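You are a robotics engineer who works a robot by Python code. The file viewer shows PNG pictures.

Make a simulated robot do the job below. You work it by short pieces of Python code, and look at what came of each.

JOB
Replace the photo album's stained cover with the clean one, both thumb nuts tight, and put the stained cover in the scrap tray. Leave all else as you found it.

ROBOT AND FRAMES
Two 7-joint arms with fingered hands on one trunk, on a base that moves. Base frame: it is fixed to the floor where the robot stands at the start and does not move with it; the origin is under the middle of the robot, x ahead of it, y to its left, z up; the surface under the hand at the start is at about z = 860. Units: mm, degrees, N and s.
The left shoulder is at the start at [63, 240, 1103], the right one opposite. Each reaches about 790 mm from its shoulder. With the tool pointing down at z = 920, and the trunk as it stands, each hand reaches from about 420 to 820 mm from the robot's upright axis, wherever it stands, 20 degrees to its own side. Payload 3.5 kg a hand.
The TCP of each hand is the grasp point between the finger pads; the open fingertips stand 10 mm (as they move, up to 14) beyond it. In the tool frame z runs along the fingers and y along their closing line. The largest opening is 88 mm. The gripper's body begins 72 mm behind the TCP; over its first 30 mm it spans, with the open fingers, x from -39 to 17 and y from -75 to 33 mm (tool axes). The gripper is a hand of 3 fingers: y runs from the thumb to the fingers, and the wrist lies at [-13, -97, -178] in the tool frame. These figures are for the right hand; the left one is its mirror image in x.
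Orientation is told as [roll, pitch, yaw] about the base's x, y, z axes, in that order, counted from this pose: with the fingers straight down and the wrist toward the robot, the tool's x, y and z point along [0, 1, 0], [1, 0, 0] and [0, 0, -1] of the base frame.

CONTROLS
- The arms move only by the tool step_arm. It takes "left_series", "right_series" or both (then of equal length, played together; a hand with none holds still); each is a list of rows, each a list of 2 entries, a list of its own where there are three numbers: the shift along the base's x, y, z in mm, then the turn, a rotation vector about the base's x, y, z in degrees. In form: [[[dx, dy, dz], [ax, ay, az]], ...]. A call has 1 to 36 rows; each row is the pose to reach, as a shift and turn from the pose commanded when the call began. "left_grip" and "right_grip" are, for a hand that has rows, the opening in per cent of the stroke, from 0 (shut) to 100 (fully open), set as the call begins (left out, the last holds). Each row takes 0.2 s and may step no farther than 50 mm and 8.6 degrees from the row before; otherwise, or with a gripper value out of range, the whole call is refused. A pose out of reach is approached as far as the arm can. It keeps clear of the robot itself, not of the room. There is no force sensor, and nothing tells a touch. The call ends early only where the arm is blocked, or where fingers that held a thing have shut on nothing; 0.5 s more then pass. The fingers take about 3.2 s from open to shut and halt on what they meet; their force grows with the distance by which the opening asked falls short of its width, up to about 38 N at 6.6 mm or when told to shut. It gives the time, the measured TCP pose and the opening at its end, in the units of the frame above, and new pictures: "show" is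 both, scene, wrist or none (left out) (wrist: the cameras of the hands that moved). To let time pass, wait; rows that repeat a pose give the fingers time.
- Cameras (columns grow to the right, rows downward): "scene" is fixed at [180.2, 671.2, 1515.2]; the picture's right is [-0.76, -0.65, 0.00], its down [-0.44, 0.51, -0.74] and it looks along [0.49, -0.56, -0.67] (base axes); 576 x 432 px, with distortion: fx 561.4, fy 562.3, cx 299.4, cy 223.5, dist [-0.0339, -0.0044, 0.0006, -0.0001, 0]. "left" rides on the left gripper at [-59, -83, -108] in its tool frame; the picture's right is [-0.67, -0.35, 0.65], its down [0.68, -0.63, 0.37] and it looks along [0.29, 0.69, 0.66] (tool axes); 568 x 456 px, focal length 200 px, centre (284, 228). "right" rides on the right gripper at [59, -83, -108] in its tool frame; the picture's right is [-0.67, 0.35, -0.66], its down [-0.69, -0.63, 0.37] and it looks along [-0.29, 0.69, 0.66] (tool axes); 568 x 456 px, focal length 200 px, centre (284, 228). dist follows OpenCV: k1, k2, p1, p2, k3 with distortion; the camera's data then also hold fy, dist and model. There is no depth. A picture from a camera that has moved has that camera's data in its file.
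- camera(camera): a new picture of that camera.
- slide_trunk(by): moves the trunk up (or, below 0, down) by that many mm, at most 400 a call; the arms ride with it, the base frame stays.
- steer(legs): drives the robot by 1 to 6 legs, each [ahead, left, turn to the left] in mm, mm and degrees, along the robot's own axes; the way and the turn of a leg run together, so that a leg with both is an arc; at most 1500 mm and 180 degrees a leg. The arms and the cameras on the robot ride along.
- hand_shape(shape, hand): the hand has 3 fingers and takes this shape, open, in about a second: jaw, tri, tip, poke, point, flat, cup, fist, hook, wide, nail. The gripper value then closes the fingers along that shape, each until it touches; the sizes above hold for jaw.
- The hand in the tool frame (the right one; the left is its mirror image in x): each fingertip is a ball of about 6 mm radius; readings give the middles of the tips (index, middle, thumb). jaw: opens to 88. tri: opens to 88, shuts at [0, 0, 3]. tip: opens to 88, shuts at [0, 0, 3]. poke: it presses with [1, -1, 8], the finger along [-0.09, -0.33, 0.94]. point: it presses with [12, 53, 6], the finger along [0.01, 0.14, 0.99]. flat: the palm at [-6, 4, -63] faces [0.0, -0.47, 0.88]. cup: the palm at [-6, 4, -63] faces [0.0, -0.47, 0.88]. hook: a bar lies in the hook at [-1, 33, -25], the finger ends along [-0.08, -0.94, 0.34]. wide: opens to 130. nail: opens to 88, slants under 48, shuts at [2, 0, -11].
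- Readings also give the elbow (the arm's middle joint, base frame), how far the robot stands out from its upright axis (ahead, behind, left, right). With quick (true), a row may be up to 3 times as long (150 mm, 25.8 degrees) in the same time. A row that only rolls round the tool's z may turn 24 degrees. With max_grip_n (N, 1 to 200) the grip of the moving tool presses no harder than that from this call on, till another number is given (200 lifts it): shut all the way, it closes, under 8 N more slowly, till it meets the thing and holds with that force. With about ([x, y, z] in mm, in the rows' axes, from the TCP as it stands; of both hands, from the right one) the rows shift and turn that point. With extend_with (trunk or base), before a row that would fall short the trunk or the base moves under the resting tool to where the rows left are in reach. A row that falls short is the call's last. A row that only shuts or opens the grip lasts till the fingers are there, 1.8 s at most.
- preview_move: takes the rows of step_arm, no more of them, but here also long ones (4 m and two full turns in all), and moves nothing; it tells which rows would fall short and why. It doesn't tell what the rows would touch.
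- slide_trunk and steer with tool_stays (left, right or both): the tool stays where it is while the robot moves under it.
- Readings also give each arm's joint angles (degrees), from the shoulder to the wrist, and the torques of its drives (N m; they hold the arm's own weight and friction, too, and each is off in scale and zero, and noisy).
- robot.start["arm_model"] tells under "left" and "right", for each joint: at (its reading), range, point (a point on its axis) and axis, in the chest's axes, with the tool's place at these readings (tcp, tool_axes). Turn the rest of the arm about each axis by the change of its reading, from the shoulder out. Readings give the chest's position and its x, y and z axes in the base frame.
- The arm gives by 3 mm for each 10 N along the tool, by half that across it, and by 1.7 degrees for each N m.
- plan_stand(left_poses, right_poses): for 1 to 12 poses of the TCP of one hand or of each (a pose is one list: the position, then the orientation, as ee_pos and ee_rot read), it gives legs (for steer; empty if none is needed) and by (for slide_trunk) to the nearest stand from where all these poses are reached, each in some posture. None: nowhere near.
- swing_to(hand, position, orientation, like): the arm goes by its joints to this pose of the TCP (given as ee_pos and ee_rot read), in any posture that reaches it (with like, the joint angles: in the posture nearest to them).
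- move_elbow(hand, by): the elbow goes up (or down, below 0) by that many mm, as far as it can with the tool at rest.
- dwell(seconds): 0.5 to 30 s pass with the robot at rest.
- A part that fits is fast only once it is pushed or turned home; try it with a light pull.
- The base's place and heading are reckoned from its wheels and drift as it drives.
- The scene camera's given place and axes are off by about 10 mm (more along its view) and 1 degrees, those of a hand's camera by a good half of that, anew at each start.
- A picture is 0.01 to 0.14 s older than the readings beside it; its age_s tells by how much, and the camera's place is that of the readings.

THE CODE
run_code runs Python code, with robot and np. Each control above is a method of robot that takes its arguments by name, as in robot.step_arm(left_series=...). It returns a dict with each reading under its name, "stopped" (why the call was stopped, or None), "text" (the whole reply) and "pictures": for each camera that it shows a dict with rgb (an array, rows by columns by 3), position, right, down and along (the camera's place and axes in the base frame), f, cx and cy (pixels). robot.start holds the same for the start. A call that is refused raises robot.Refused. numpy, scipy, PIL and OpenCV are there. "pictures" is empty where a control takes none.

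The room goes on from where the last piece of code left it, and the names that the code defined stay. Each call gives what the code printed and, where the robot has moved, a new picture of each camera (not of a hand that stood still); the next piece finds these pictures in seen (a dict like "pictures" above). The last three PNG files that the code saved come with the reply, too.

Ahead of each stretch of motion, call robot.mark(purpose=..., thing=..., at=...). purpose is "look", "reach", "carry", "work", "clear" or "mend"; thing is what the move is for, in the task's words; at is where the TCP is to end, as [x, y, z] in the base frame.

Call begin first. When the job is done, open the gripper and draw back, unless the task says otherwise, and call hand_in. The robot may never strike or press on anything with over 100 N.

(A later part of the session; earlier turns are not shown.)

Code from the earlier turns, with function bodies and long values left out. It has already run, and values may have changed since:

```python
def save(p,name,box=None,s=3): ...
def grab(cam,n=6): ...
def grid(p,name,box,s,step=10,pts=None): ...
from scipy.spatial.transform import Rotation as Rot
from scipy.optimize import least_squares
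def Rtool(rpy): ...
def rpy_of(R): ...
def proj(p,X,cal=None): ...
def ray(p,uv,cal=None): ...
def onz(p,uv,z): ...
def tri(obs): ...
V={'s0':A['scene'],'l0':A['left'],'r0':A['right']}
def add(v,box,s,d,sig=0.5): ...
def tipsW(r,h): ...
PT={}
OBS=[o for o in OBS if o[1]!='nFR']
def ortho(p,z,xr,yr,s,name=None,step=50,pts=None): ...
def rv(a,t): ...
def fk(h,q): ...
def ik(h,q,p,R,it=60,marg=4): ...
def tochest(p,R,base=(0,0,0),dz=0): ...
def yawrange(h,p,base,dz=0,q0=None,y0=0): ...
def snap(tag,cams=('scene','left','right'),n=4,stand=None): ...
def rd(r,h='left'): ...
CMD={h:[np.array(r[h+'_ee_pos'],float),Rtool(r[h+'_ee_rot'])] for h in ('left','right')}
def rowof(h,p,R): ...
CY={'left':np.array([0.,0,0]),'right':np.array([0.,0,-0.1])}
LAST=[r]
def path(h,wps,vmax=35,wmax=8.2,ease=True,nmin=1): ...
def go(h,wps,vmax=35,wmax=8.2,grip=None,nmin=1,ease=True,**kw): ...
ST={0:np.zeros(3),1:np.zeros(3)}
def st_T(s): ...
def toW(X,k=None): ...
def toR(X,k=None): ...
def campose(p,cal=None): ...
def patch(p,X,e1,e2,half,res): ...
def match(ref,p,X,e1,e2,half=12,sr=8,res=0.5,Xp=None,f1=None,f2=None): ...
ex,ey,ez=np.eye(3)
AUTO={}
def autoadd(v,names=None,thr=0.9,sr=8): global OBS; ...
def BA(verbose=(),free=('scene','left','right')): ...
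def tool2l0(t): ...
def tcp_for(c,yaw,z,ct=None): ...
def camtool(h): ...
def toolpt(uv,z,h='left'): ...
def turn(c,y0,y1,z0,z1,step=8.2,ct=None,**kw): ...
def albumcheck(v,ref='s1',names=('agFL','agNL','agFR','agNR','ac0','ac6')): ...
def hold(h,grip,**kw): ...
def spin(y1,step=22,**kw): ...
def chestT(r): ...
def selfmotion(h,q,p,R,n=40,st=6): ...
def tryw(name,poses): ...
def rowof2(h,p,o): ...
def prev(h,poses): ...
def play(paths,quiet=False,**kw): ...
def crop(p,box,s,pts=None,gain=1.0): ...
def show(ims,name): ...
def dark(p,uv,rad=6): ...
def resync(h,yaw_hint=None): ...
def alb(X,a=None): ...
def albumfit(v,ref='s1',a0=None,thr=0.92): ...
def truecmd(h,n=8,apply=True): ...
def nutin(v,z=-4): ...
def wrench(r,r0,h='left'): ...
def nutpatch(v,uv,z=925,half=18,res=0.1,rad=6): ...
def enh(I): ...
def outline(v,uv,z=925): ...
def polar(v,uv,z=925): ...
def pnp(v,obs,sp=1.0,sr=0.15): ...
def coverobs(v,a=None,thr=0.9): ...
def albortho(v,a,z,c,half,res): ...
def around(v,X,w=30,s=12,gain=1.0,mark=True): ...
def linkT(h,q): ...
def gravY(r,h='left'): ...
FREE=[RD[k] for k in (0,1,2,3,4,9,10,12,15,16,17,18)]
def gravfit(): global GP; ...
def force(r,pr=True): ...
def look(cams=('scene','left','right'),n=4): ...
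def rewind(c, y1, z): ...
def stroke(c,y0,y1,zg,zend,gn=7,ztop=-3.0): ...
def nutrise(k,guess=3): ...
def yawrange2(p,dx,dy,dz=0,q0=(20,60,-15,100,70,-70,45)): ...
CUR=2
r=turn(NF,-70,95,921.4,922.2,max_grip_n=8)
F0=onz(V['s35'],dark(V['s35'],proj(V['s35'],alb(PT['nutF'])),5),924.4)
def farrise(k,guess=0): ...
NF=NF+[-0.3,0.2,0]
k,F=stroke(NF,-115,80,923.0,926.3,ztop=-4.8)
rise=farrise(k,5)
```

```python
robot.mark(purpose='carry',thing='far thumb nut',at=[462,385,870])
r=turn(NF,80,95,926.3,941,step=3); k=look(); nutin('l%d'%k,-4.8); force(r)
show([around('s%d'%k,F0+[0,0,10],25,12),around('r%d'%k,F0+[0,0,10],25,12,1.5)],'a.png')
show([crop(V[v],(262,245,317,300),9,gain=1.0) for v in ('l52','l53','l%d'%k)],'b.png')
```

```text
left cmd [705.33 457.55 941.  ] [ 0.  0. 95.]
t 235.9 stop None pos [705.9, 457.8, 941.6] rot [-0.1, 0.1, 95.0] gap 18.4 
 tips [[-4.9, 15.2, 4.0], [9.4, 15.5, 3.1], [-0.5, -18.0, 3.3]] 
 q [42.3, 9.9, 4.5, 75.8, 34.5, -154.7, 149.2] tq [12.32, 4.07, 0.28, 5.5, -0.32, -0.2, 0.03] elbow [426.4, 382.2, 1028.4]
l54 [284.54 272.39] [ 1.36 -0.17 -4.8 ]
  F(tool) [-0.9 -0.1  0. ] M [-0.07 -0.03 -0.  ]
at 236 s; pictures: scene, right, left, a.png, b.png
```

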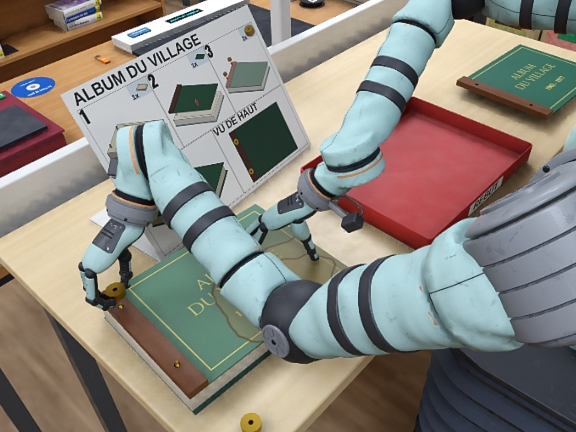

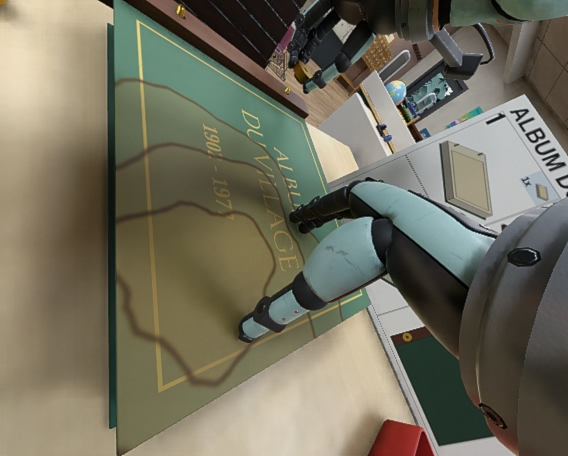

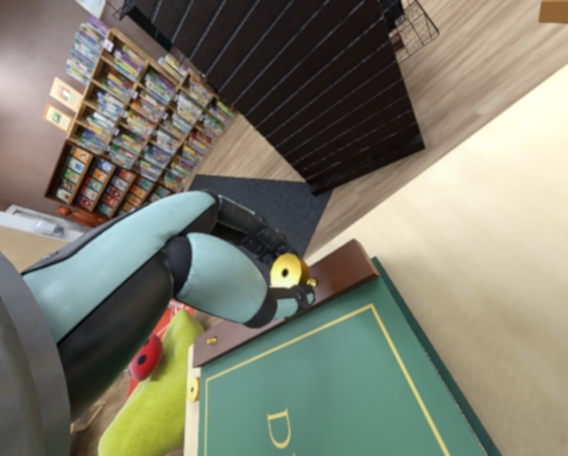

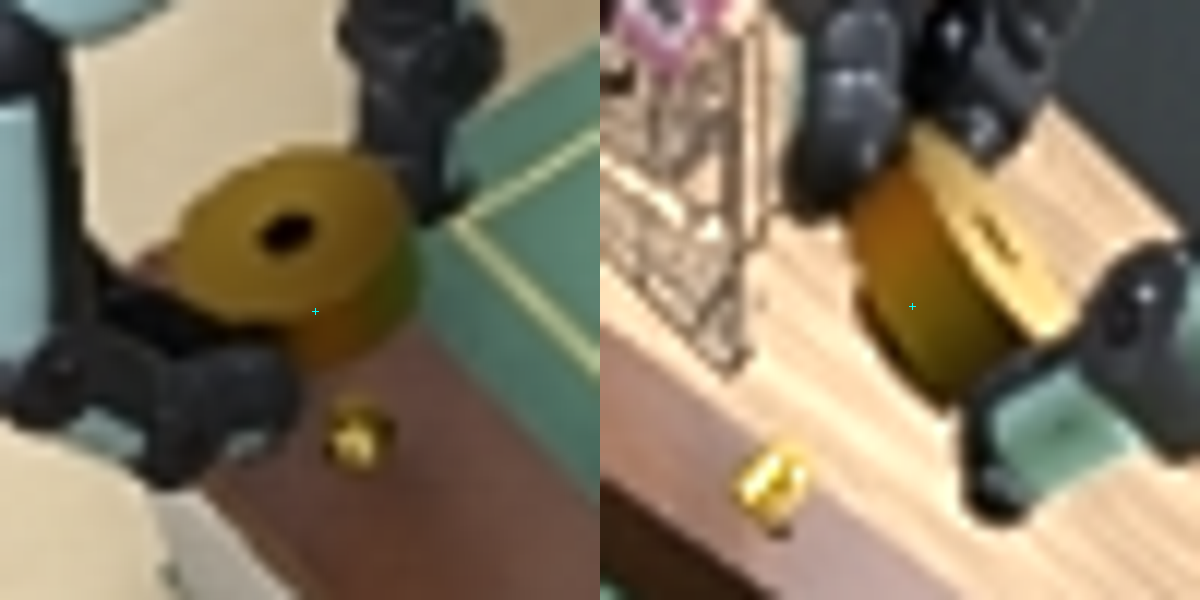

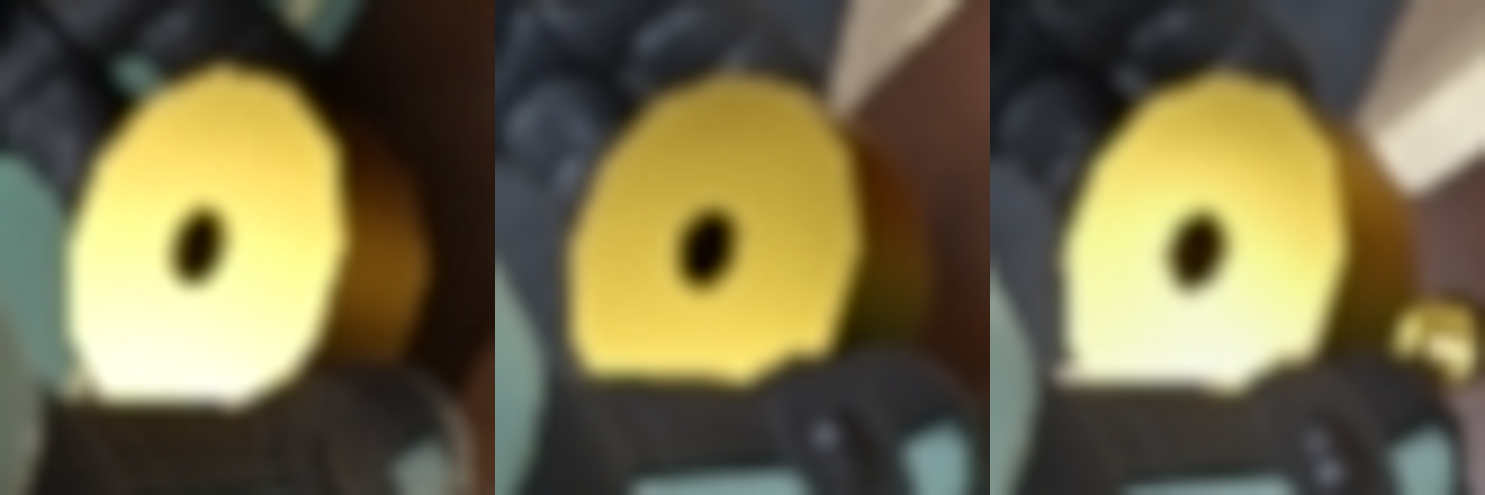

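```python
PARK2=np.array([460.,380,0]); FREE.append(r); gravfit()
wps=[(tcp_for([600,440],20,948),[0,0,20]),(tcp_for(PARK2,-70,935),[0,0,-70]),(tcp_for(PARK2,-75,880),[0,0,-75])]
t=prev('left',wps+[(tcp_for(PARK2,-75,868),[0,0,-75])]); print(t)
if t.startswith('every'):
    r=go('left',wps,vmax=20); k=look(('left',)); force(r); tp=nutin('l%d'%k,-4.8); FREE.append(r); gravfit()
    if abs(tp[0]-1.4)<1.5:
        r=go('left',[(tcp_for(PARK2,-75,868.3),[0,0,-75])],vmax=5); k=look(('left',)); force(r); nutin('l%d'%k,-4.8)
    show([crop(V['l%d'%j],(262,245,317,300),9,gain=1.0) for j in (k-2,k-1,k)],'b.png')
```

```text
every row is in reach
left fingertips at the last pose, as now bent (base frame): [[457.0, 363.0, 864.0], [471.0, 367.0, 865.0], [453.0, 396.0, 865.0]]
left cmd [458.2 379.  880. ] [  0.   0. -75.]
t 241.2 stop None pos [457.4, 379.7, 879.6] rot [-0.3, -0.3, -75.1] gap 19.2 
 tips [[-4.9, 15.2, 4.0], [9.4, 15.5, 3.1], [-0.8, -17.9, 1.8]] 
 q [-6.3, 59.1, -13.9, 124.0, 99.2, -73.6, -27.5] tq [2.87, 8.24, 4.74, 4.35, 0.18, 0.24, -0.01] elbow [191.8, 614.9, 1078.8]
  F(tool) [-1.2 -0.3 -1.7] M [ 0.09  0.18 -0.1 ]
l55 [284.3  272.06] [ 1.43  0.17 -4.8 ]
left cmd [458.2 379.  868.3] [  0.   0. -75.]
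t 242.4 stop None pos [458.7, 378.9, 871.0] rot [-0.3, -0.3, -75.0] gap 19.2 
 tips [[-4.9, 15.2, 4.0], [9.4, 15.5, 3.1], [-0.6, -18.0, 2.5]] 
 q [-6.3, 57.9, -14.7, 122.5, 98.2, -73.1, -28.9] tq [1.65, 7.63, 2.66, 3.6, 0.17, -0.16, 0.03] elbow [190.4, 611.5, 1072.7]
  F(tool) [-2.6  0.9  4.1] M [ 0.1   0.08 -0.05]
l56 [284.27 272.46] [ 1.58 -0.06 -4.8 ]
at 242 s; pictures: scene, left, b.png
```

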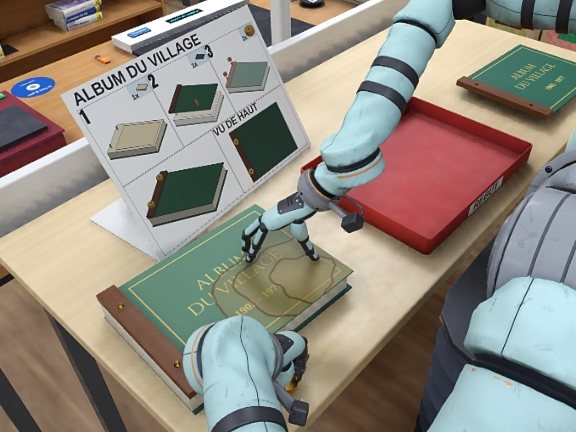

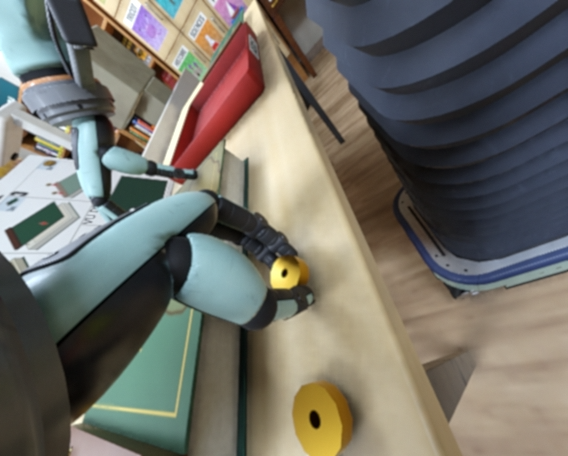

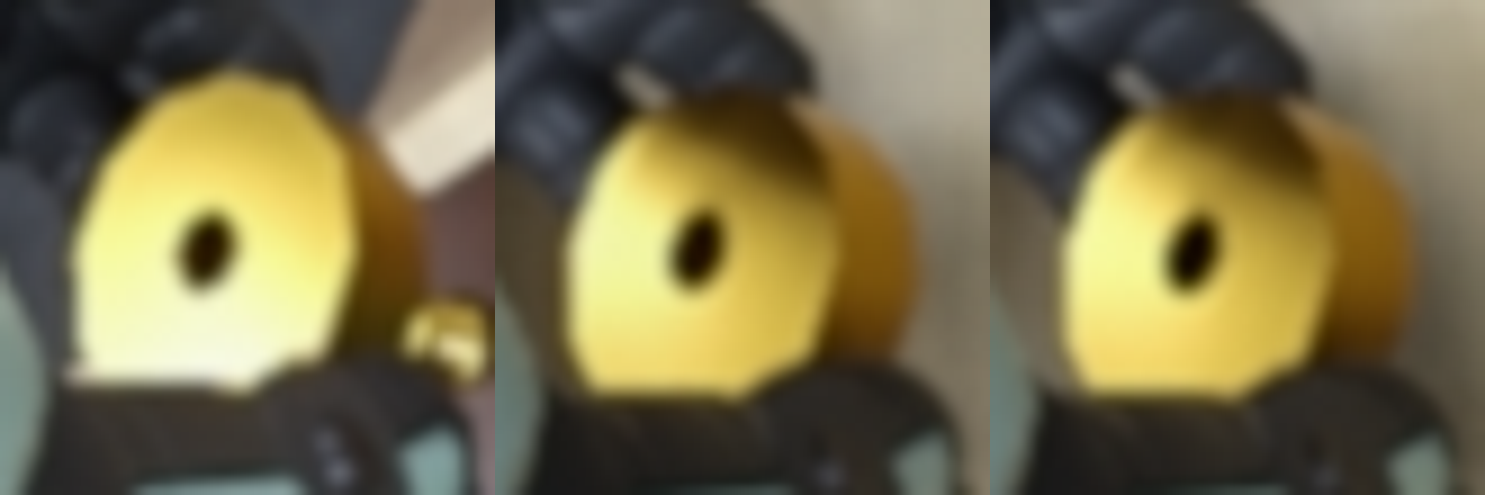

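```python
robot.mark(purpose='clear',thing='far thumb nut',at=[458,379,930])
r=go('left',[(CMD['left'][0]+[0,0,1.5],CY['left'])],grip=52,quiet=True)
if r['left_finger_gap']<34: r=hold('left',52,quiet=True)
k=look(); nutin('l%d'%k,-4); AP=albumfit('s%d'%k)
# reading frame of this stand from the far nut's axis
d=alb(PT['nutF'])-toW(NF); ST[2][:2]+=d[:2]; print(ST)
mid=toR((alb(PT['nutF'])+alb(PT['nutN']))/2); ay=AP[2]+0.48-ST[2][2]; print(mid,ay)
def bar_tcp(mid,ay,z,pitch=-7): 
    o=np.array([0,pitch,ay-90]); p=np.r_[mid[:2],0]-Rtool(o)@np.array([6,-0.5,3.]); p[2]=z; return p,o
g,o=bar_tcp(mid,ay,906.8)
truecmd('right')
wl=[(CMD['left'][0]+[0,0,60],[0,0,-78]),(g+[0,0,26],o)]
wr=[(CMD['right'][0]+[0,0,40],[0,0,40]),([574,150,1070],[0,0,45])]
t=prev('left',wl+[(g,o),(g+[0,0,40],o+[0,-6,0])]); t2=prev('right',wr); print(t,t2)
if t.startswith('every') and t2.startswith('every'):
    robot.mark(purpose='reach',thing='stained cover',at=g.tolist())
    r=play({'left':path('left',wl,25),'right':path('right',wr,20)}); FREE.append(r); gravfit(); k=look()
    albumfit('s%d'%k); albumfit('l%d'%k); albumfit('r%d'%k)
```

```text
l57 [285.76 273.85] [ 1.43 -1.15 -4.  ]
s57 7 [26.58 14.31 -5.44] res 0.18
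{0: array([0., 0., 0.]), 1: array([0.66, 1.67, 0.05]), 2: array([0.44, 2.07, 0.05])}
[635.76 462.81 924.43] -5.003143416124897
cmd offset [1.6  1.06 6.39]
every row is in reach
left fingertips at the last pose, as now bent (base frame): [[622.0, 435.0, 950.0], [636.0, 435.0, 950.0], [632.0, 492.0, 937.0]] every row is in reach
right fingertips at the last pose, as now bent (base frame): [[605.0, 188.0, 1069.0], [617.0, 178.0, 1068.0], [539.0, 115.0, 1068.0]]
left cmd [629.77 463.2  932.8 ] [  0.  -7. -95.]
t 246.5 stop None pos [630.3, 464.3, 932.4] rot [-0.1, -7.1, -94.7] gap 44.4 
 tips [[-4.9, 29.6, 4.2], [9.3, 28.7, 3.1], [-0.3, -30.1, 2.3]] 
 q [34.0, 56.1, -23.4, 71.1, 140.0, -108.0, -54.4] tq [9.37, 10.28, 5.26, 3.07, 0.29, 0.17, 0.03] elbow [363.5, 586.3, 1114.0]
right cmd [ 574.  150. 1070.] [ 0.  0. 45.]
t 246.5 stop None pos [573.4, 151.1, 1069.5] rot [-0.1, -1.2, 44.8] gap 85.5 
 tips [[5.2, 49.2, 2.0], [-10.3, 50.0, 2.7], [0.1, -49.7, 0.3]] 
 q [113.5, 42.7, -104.0, 120.7, -134.0, 47.4, -114.8] tq [12.68, 2.66, 4.94, -1.5, -0.16, -0.04, 0.03] elbow [490.0, -182.6, 1387.4]
s58 15 [26.71 14.36 -5.46] res 0.54
l58 3 [26.42 14.24 -5.26] res 0.63
r58 13 [25.06 14.31 -5.29] res 0.6
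at 246 s; pictures: scene, right, left
```

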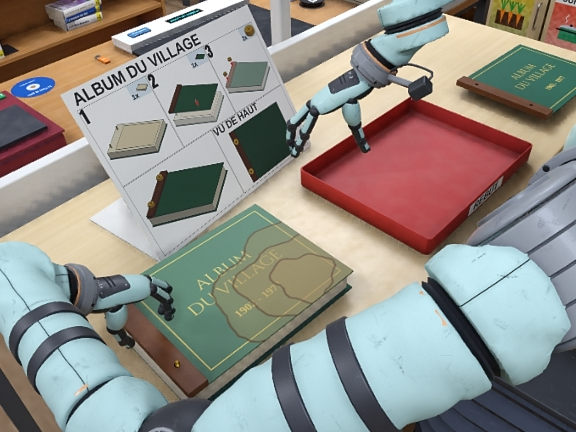

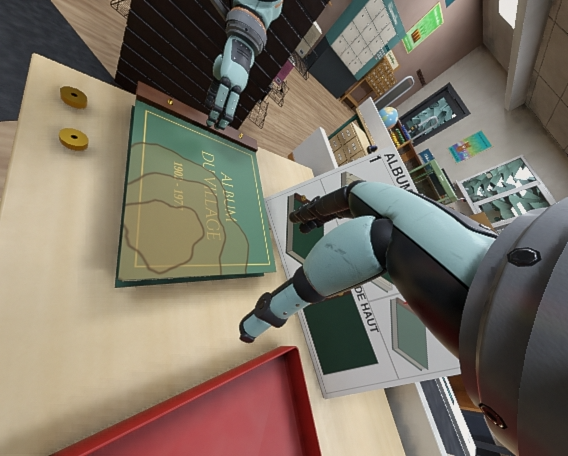

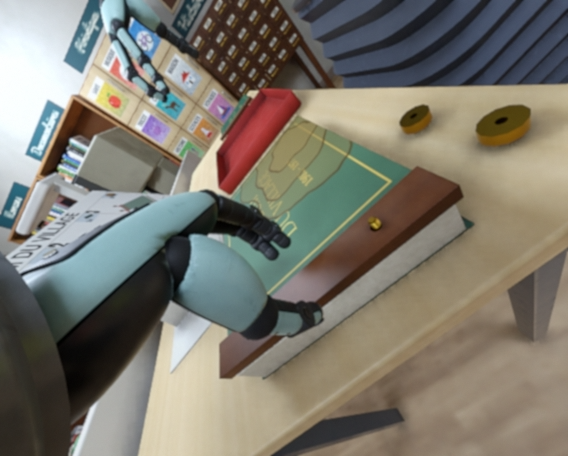

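```python
AP=albumfit('s58')
r=go('left',[(g,o)],vmax=12); k=look(); force(r)
r=hold('left',0,max_grip_n=25); kG=k=look(); force(r); albumfit('s%d'%k)
robot.mark(purpose='carry',thing='stained cover',at=[578,0,880])
r=go('left',[(g+[0,0,6],o+[0,-1,0])],vmax=3); k=look(); force(r)
# cover model in its own frame: origin mid between the holes on the bar's top, x toward the far hole
c0=np.r_[((PT['nutF']+PT['nutN'])/2)[:2],909.0]; Rc0=rv(ez,np.arctan2(*(PT['nutF']-PT['nutN'])[[1,0]]))
CM={n:Rc0.T@(PT[n]-c0) for n in PT if n[0] in 'gcb' or n[:2] in('ag','ac')}
print({n:CM[n].round(1).tolist() for n in CM if n[0]!='a'})
def pose6(x): return x[:3],Rot.from_euler('xyz',x[3:],degrees=True).as_matrix()
def stained_pose(views,x0):
    x=np.array(x0,float)
    for it in range(2):
        t,R=pose6(x); ob=[]
        for v in views:
            for n,(rv_,X,e1,e2,half) in AUTO.items():
                if rv_!='s1': continue
                X=onz(V['s1'],[o[2] for o in OBS if o[0]=='s1' and o[1]==n][0],PT[n][2]); m=Rc0.T@(X-c0)
                uv,sc=match(V['s1'],V[v],X,Rc0[:,0],Rc0[:,1],half,10,0.5,t+R@m,R[:,0],R[:,1])
                if uv is not None and sc>0.9: ob.append((v,m,uv))
        def f(x):
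            t,R=pose6(x); return np.concatenate([proj(V[v],t+R@m)-uv for v,m,uv in ob])
        s=least_squares(f,x,loss='soft_l1',f_scale=0.5); x=s.x
    print(views,len(ob),x,'rms',s.fun.std().round(2)); return x
x0=np.r_[alb(c0),0,0,AP[2]+0.48]
xa=stained_pose(['s%d'%kG,'r%d'%kG,'l%d'%kG],x0); xb=stained_pose(['s%d'%k,'r%d'%k,'l%d'%k],x0+[0,0,4,0,0,0])
show([crop(V[v],(230,170,400,340),4,gain=1.2) for v in ('l%d'%kG,'l%d'%k)],'a.png')
```

```text
s58 15 [26.71 14.36 -5.46] res 0.54
left cmd [629.77 463.2  906.8 ] [  0.  -7. -95.]
t 247.7 stop None pos [629.7, 463.0, 908.5] rot [0.1, -7.1, -94.8] gap 44.7 
 tips [[-4.9, 29.6, 4.2], [9.3, 28.7, 3.1], [-0.3, -30.1, 2.3]] 
 q [33.3, 53.5, -23.5, 67.8, 137.3, -107.0, -58.0] tq [9.74, 9.21, 4.27, 2.31, 0.11, 0.01, -0.05] elbow [364.4, 579.0, 1103.6]
  F(tool) [ 0.5 -0.2  2.2] M [-0.05 -0.09  0.06]
left cmd [629.77 463.2  906.8 ] [  0.  -7. -95.]
t 249.6 stop None pos [628.7, 463.4, 909.1] rot [-0.1, -7.2, -94.8] gap 21.9 
 tips [[-2.8, 17.1, 2.8], [9.9, 17.0, 3.0], [0.6, -20.4, 2.8]] 
 q [33.4, 53.5, -23.5, 67.8, 137.5, -107.2, -57.9] tq [9.45, 9.75, 4.41, 1.93, -0.31, 0.36, -0.18] elbow [364.4, 579.0, 1103.6]
  F(tool) [ 3.9 -1.6  4.5] M [-0.06  0.01 -0.02]
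s60 15 [26.74 14.72 -5.38] res 0.53
left cmd [629.77 463.2  912.8 ] [  0.  -8. -95.]
t 250.5 stop None pos [627.3, 463.5, 912.0] rot [-0.2, -7.8, -95.3] gap 21.4 
 tips [[-0.3, 17.4, 2.0], [10.5, 17.2, 3.1], [0.6, -20.4, 2.8]] 
 q [33.5, 53.8, -23.5, 67.8, 138.8, -108.0, -57.6] tq [11.45, 11.02, 6.66, 3.24, 0.56, 0.68, 0.01] elbow [364.2, 576.6, 1102.4]
  F(tool) [ 2.3 -0.4 -3.5] M [ 0.02  0.06 -0.15]
{'bFI': [112.6, -14.3, 0.0], 'bFO': [112.4, 14.8, 0.0], 'bNI': [-112.8, -15.1, -0.3], 'bNO': [-112.9, 14.4, 0.1], 'botNL': [-111.8, 14.0, -50.7], 'cFR': [112.0, -290.1, -9.2], 'cNR': [-113.6, -290.2, -9.2], 'gFL': [98.5, -29.2, -9.1], 'gFR': [98.8, -276.6, -9.2], 'gNL': [-98.8, -29.5, -9.0], 'gNR': [-98.4, -276.8, -9.1]}
['s60', 'r60', 'l60'] 31 [635.79 465.63 909.12  -0.07   0.02  -4.89] rms 0.22
['s61', 'r61', 'l61'] 30 [635.61 465.92 912.19   0.08   1.47  -4.47] rms 0.39
at 250 s; pictures: scene, left, a.png
```

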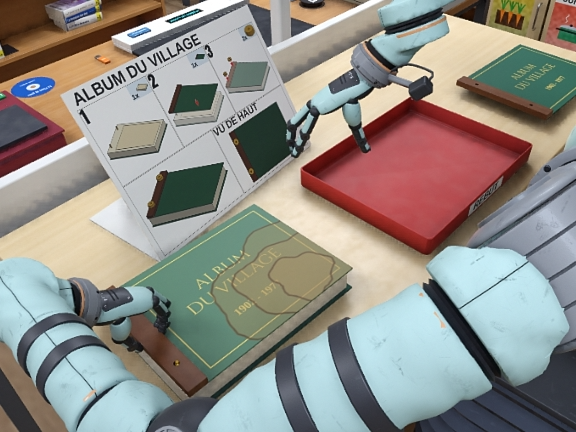

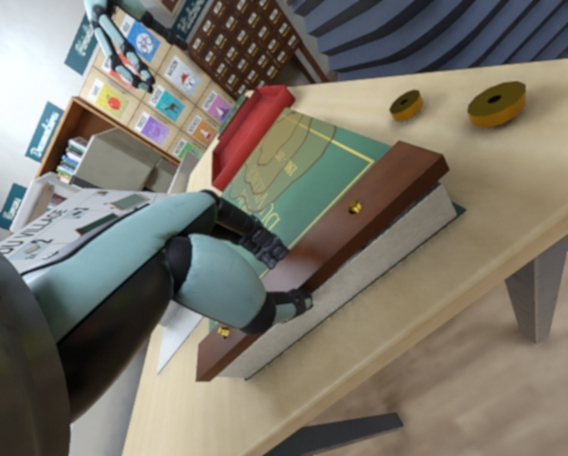

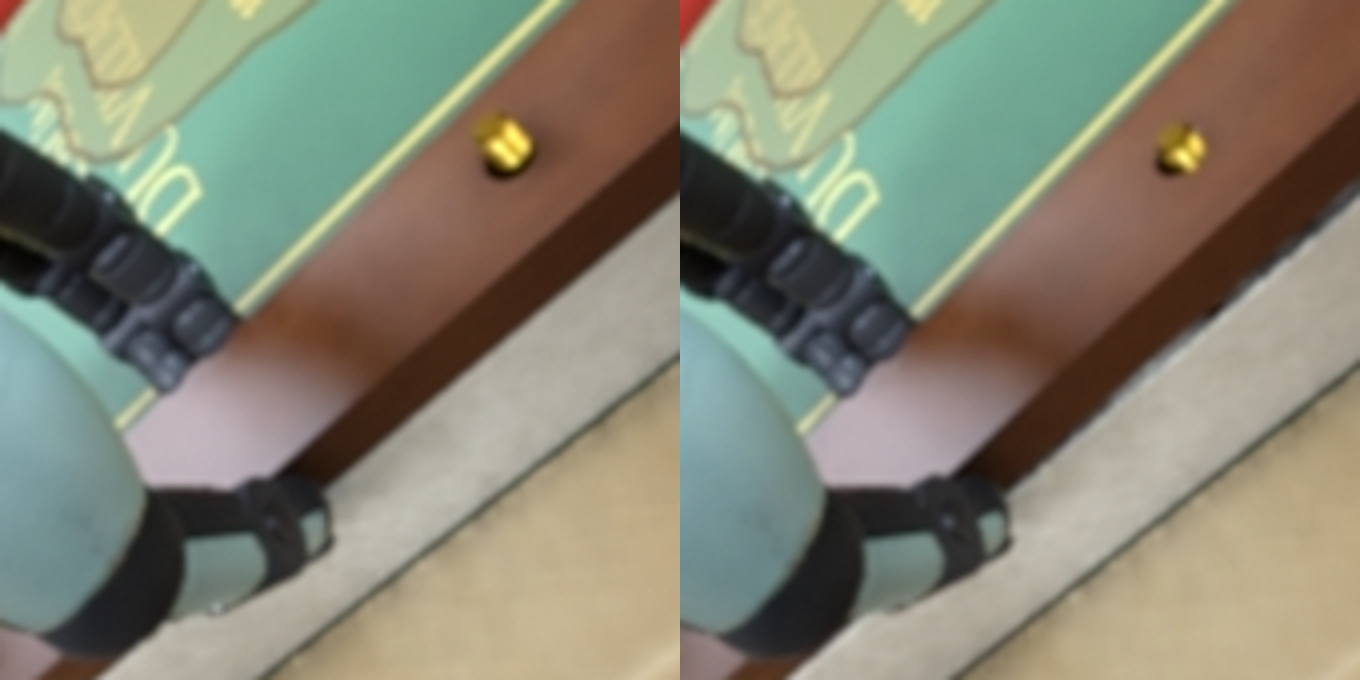

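```python
r=go('left',[(g+[0,0,15],o+[1.5,-1,0])],vmax=3); k=look(); force(r)
xb=stained_pose(['s%d'%k,'r%d'%k,'l%d'%k],xb+[0,0,8,0,0,0])
show([crop(V[v],(190,140,460,400),4,gain=1.2) for v in ('l%d'%k,)],'a.png')
```

```text
left cmd [629.77 463.2  921.8 ] [  1.5  -8.  -95. ]
t 251.7 stop None pos [628.3, 461.9, 919.8] rot [1.3, -7.6, -95.0] gap 21.3 
 tips [[-0.3, 17.4, 2.0], [10.5, 17.2, 3.1], [1.0, -19.6, 1.4]] 
 q [32.5, 54.9, -22.4, 70.5, 138.3, -106.6, -57.3] tq [11.68, 10.83, 6.91, 3.33, 0.57, 0.72, -0.16] elbow [358.5, 583.9, 1107.3]
  F(tool) [ 3.4 -0.3 -3.2] M [-0.    0.08  0.  ]
['s62', 'r62', 'l62'] 30 [636.26 465.24 920.3    0.39   5.11  -4.31] rms 0.29
at 252 s; pictures: scene, left, a.png
```

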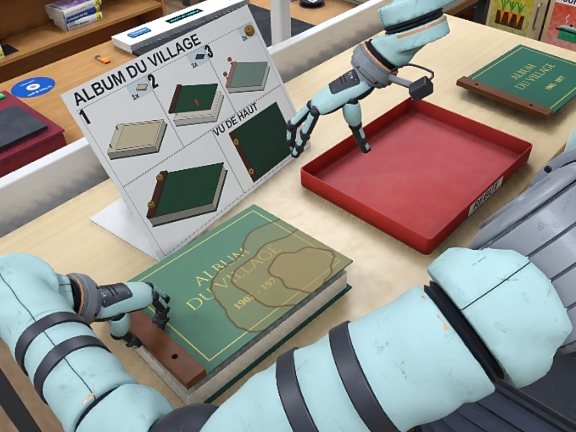

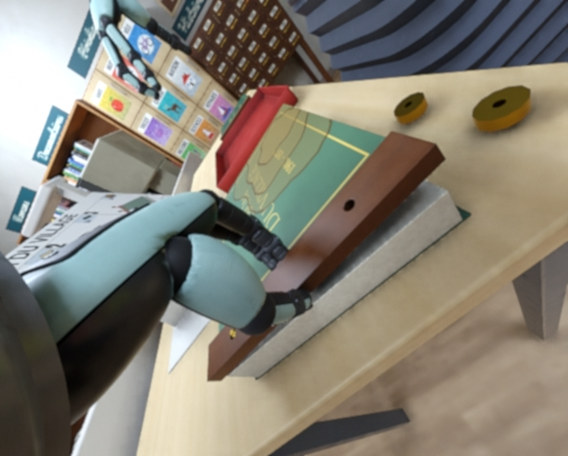

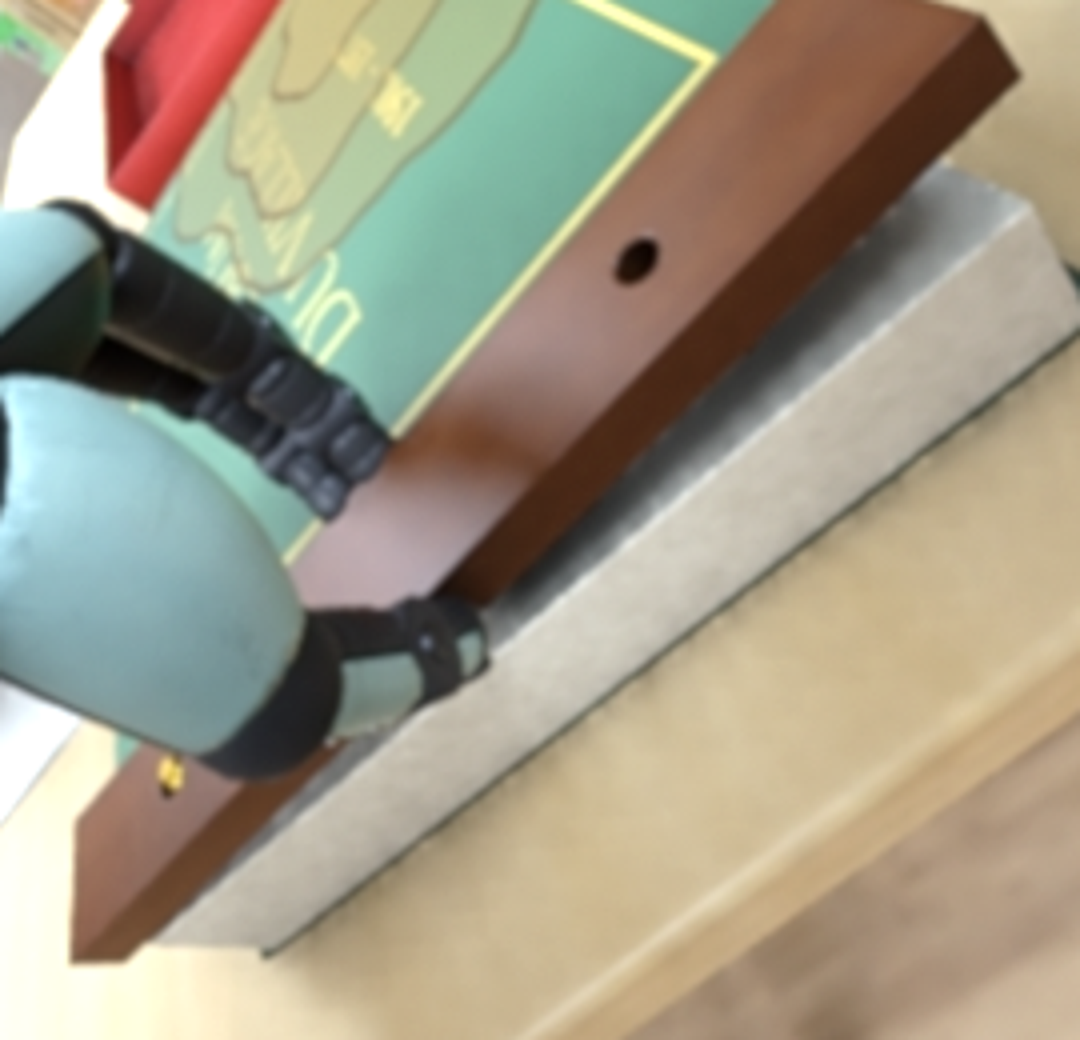

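```python
r=go('left',[(g+[-2.2,0,16],o+[5,-1,0])],vmax=3,wmax=2); k=look(); force(r)
xb=stained_pose(['s%d'%k,'r%d'%k,'l%d'%k],xb+[0,0,1,0,-1,0])
show([crop(V[v],(190,140,460,400),4,gain=1.2) for v in ('l%d'%k,)],'a.png')
```

```text
left cmd [627.57 463.2  922.8 ] [  5.  -8. -95.]
t 252.4 stop None pos [628.4, 463.6, 922.9] rot [4.8, -7.5, -94.7] gap 21.3 
 tips [[-2.3, 16.8, 2.8], [11.1, 18.2, 2.6], [2.5, -19.7, 2.3]] 
 q [29.4, 55.8, -19.6, 74.8, 136.1, -102.9, -59.2] tq [9.61, 9.62, 5.68, 2.89, 0.49, 0.26, -0.07] elbow [347.5, 589.2, 1104.8]
  F(tool) [ 0.7  0.2 -0.5] M [-0.09 -0.    0.05]
['s63', 'r63', 'l63'] 31 [635.79 465.82 924.3    1.57  -1.69  -4.67] rms 0.27
at 252 s; pictures: scene, left, a.png
```

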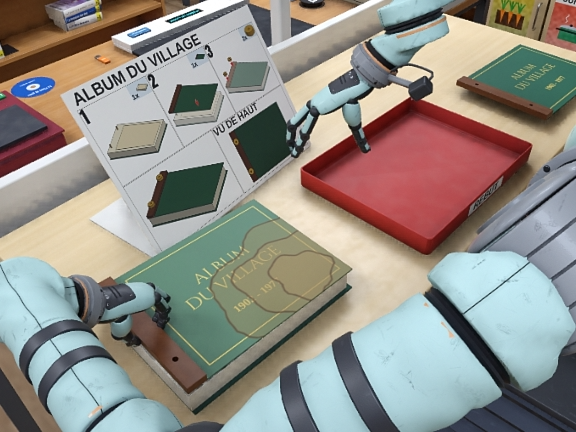

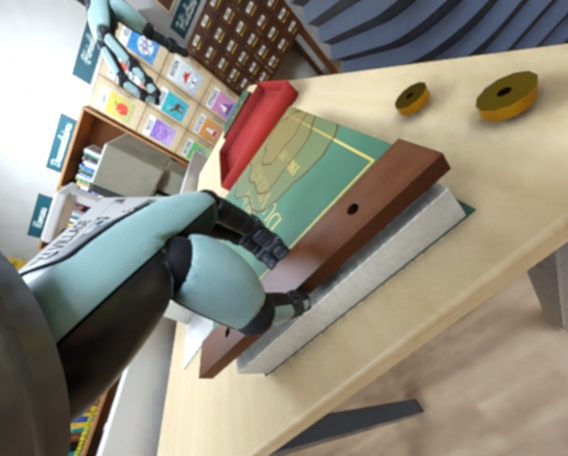

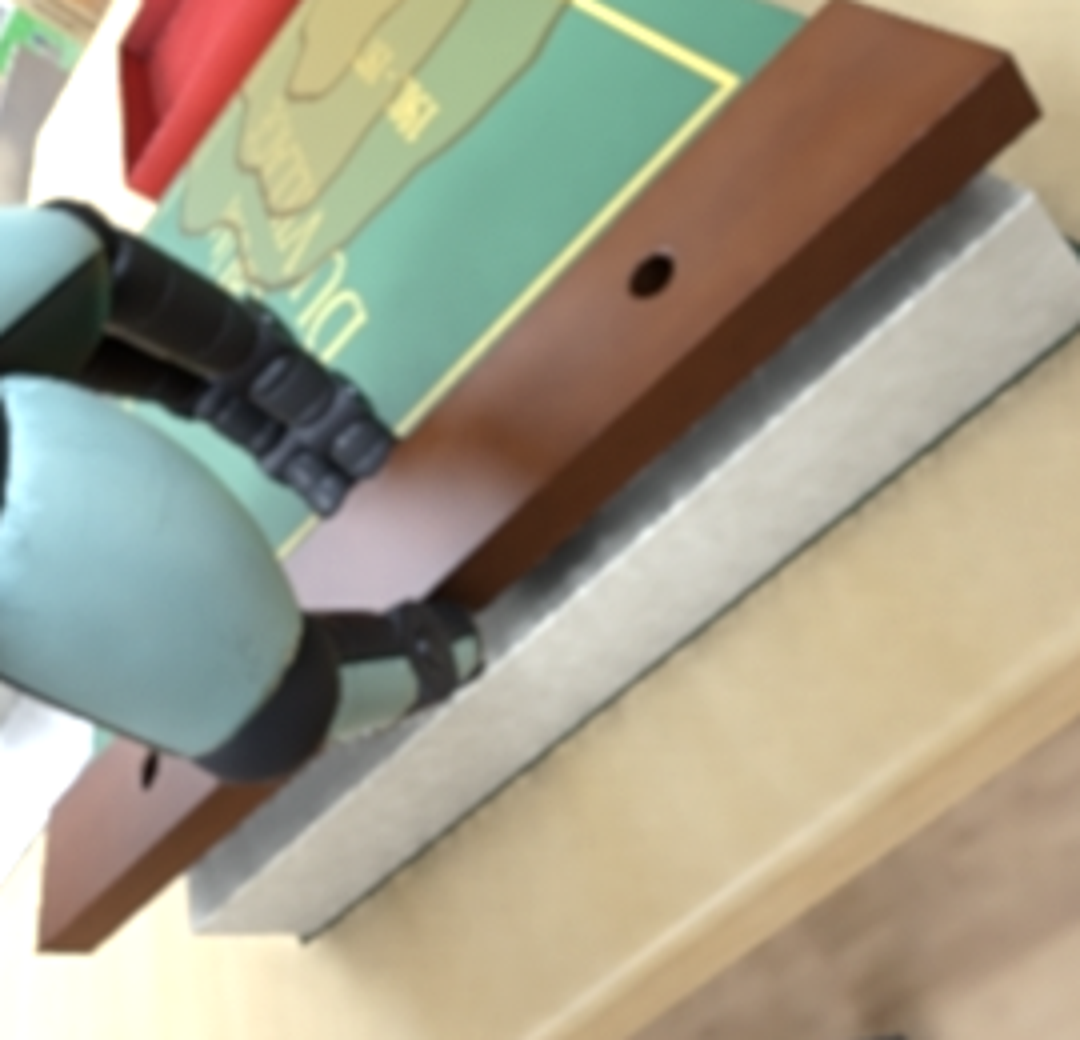

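```python
r=go('left',[(g+[-2.2,0,26],o+[4,-1.7,0]),(g+[-2.2,0,45],o+[4,-2,0])],vmax=5,wmax=2); k=look(); force(r)
xb=stained_pose(['s%d'%k,'r%d'%k,'l%d'%k],xb+[0,0,29,0,0,0]); kH=k; xH=xb.copy()
show([crop(V[v],(170,120,480,410),4,gain=1.2) for v in ('l%d'%k,)],'a.png')
```

```text
left cmd [627.57 463.2  951.8 ] [  4.  -9. -95.]
t 254.1 stop None pos [628.9, 464.1, 952.5] rot [3.8, -8.8, -94.9] gap 21.4 
 tips [[-2.3, 15.5, 2.9], [11.1, 18.2, 2.6], [5.2, -20.4, 2.1]] 
 q [31.2, 58.2, -20.0, 75.9, 141.0, -105.5, -55.5] tq [10.46, 10.56, 5.85, 2.72, 0.69, 0.32, -0.01] elbow [351.8, 596.4, 1116.3]
  F(tool) [ 0.2  0.3 -1.9] M [-0.11 -0.04  0.02]
['s64', 'r64', 'l64'] 31 [635.76 465.46 952.54   0.44  -2.59  -6.77] rms 0.4
at 254 s; pictures: scene, left, a.png
```

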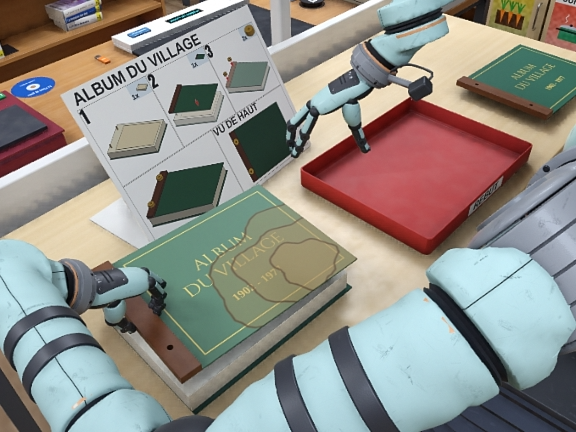

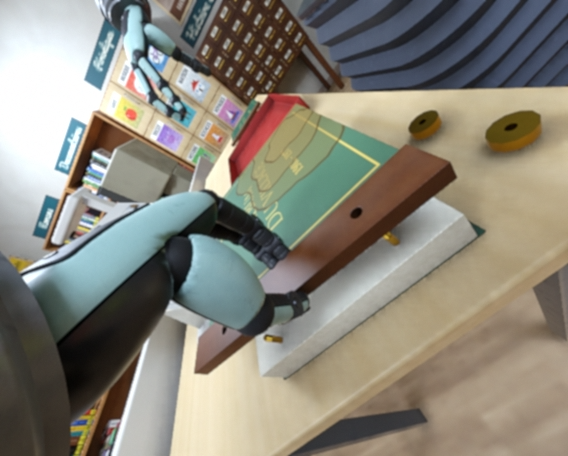

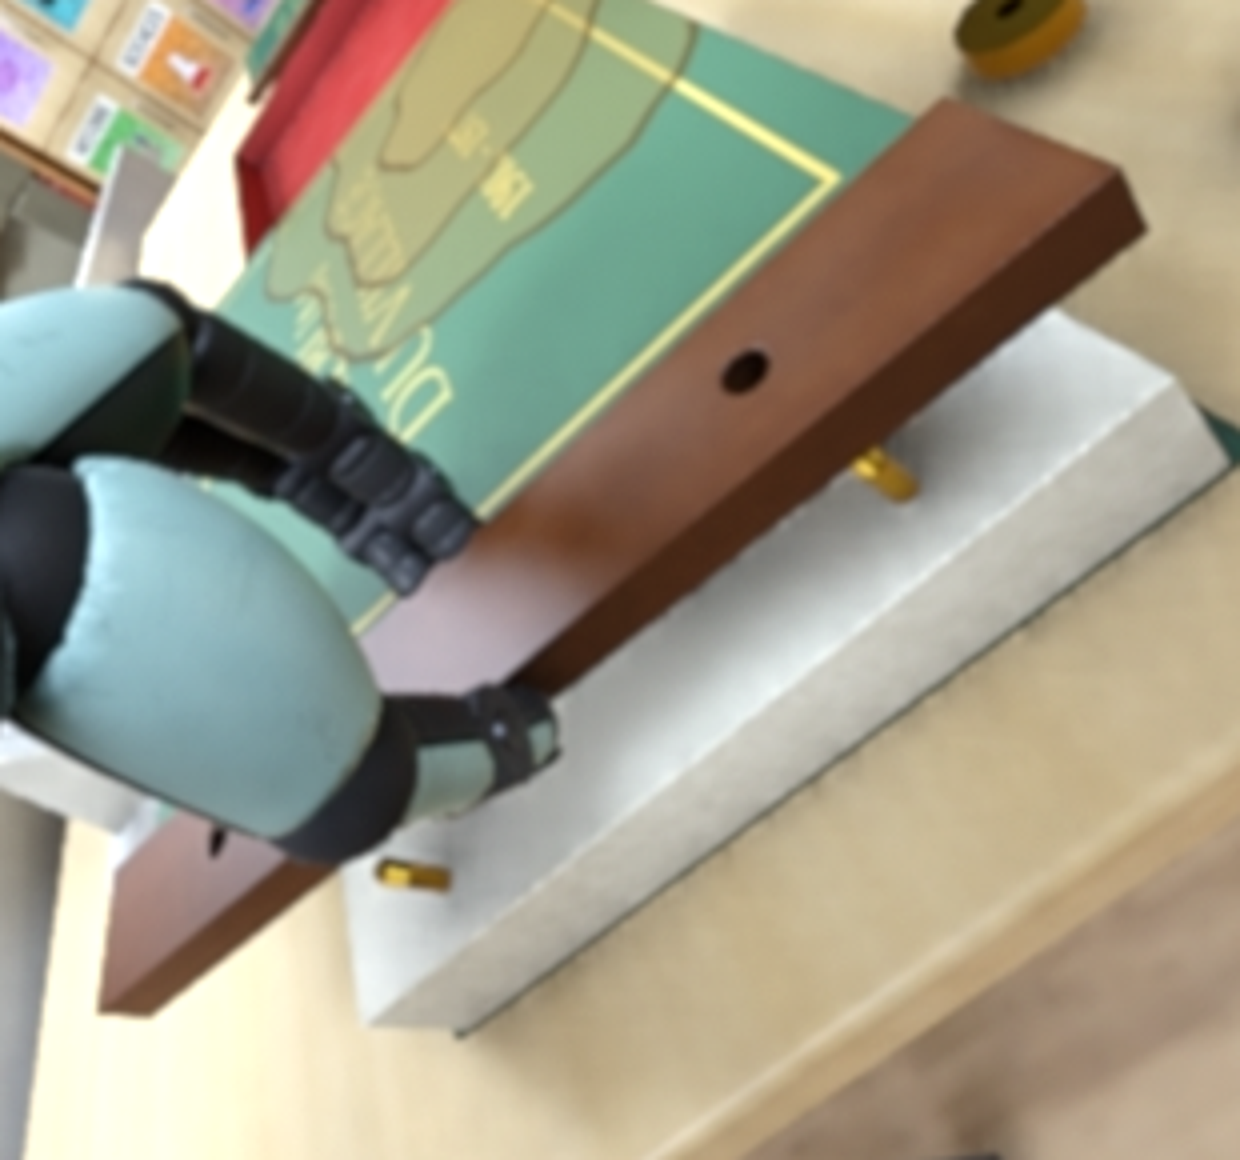

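```python
show([ortho(V['s64'],898,(380,780),(-380,100),2,step=20)],'a.png')
show([ortho(V['s2'],893,(400,740),(-800,-400),2,step=20),ortho(V['r1'],893,(400,740),(-800,-400),2,step=20)],'b.png')
print('bin',onz(V['s0'],(552,184),0),'leg',onz(V['s0'],(524,297),0))
```

```text
bin [  603.71 -1499.61     0.  ] leg [ 426.5  -807.31    0.  ]
at 254 s; pictures: a.png, b.png
```

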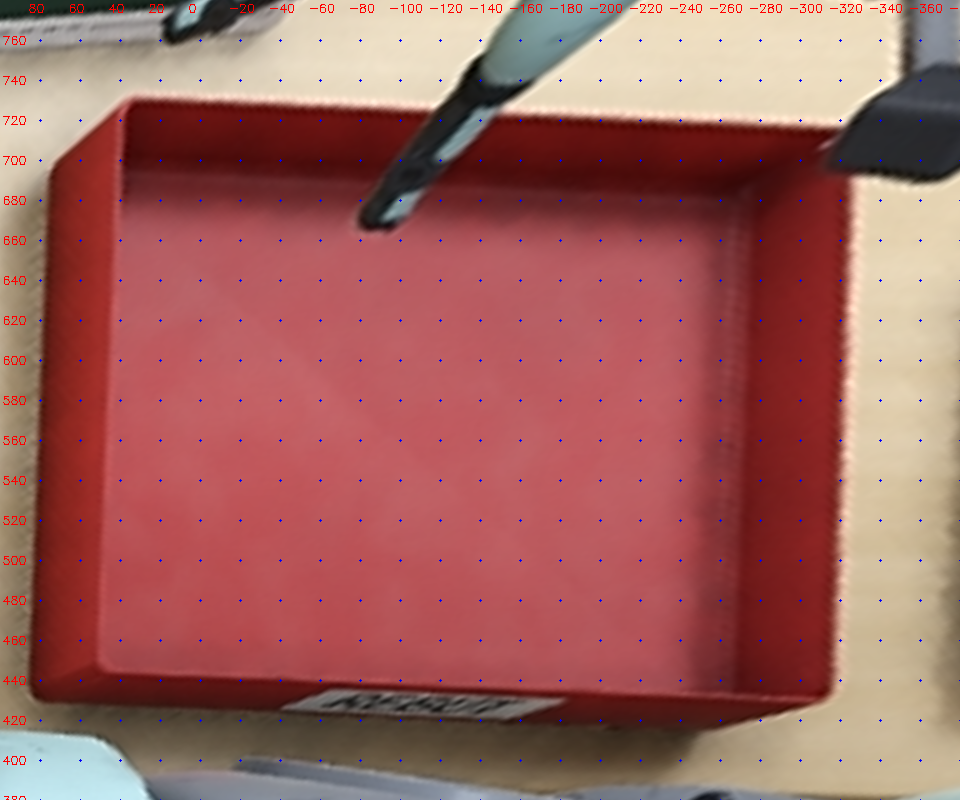

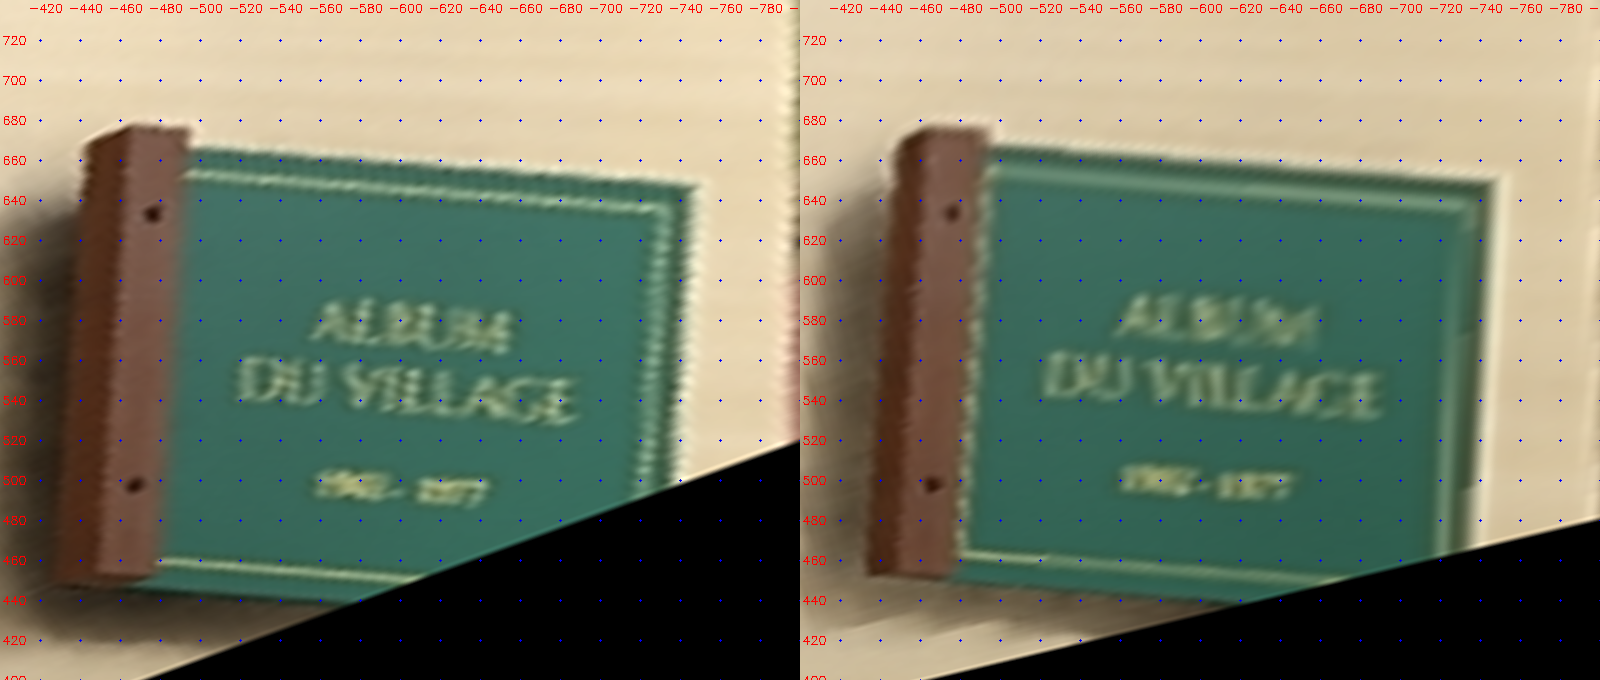

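```python
def drive(legs):
    global CUR
    b0=np.array(LAST[0]['robot x, y, heading']); r=robot.steer(legs=legs); LAST[0]=r
    print(r['stopped'],r['robot x, y, heading'],r['time_s']); rd(r)
    ST[CUR+1]=ST[CUR].copy(); CUR+=1
    for h in ('left','right'): resync(h,CY[h][2])
    truecmd('left'); return r
r=drive([[-50,-400,0]]); k=look(); force(r)
xb=stained_pose(['l%d'%k,'r%d'%k],xH+[-50,-400,0,0,0,0]); xs=stained_pose(['s%d'%k],xb)
```

```text
None [125.3, -276.7, -0.4] 257.1
t 257.1 stop None pos [578.6, 66.3, 953.1] rot [4.1, -8.9, -95.0] gap 21.4 
 tips [[-2.3, 15.5, 2.9], [10.3, 16.5, 3.3], [2.3, -19.8, 1.7]] 
 q [31.0, 58.2, -19.7, 76.0, 141.0, -105.3, -55.8] tq [10.17, 10.05, 6.12, 2.82, 0.7, 0.32, -0.05] elbow [297.1, 198.2, 1115.8]
cmd offset [-0.34  0.69 -1.27]
  F(tool) [ 0.3  0.4 -1.9] M [-0.12 -0.01  0.06]
['l65', 'r65'] 15 [585.85  68.46 953.04  -0.06  -2.34  -5.03] rms 0.48
['s65'] 6 [587.66  67.41 953.47   0.14  -2.41  -5.09] rms 0.03
at 257 s; pictures: scene, right, left
```

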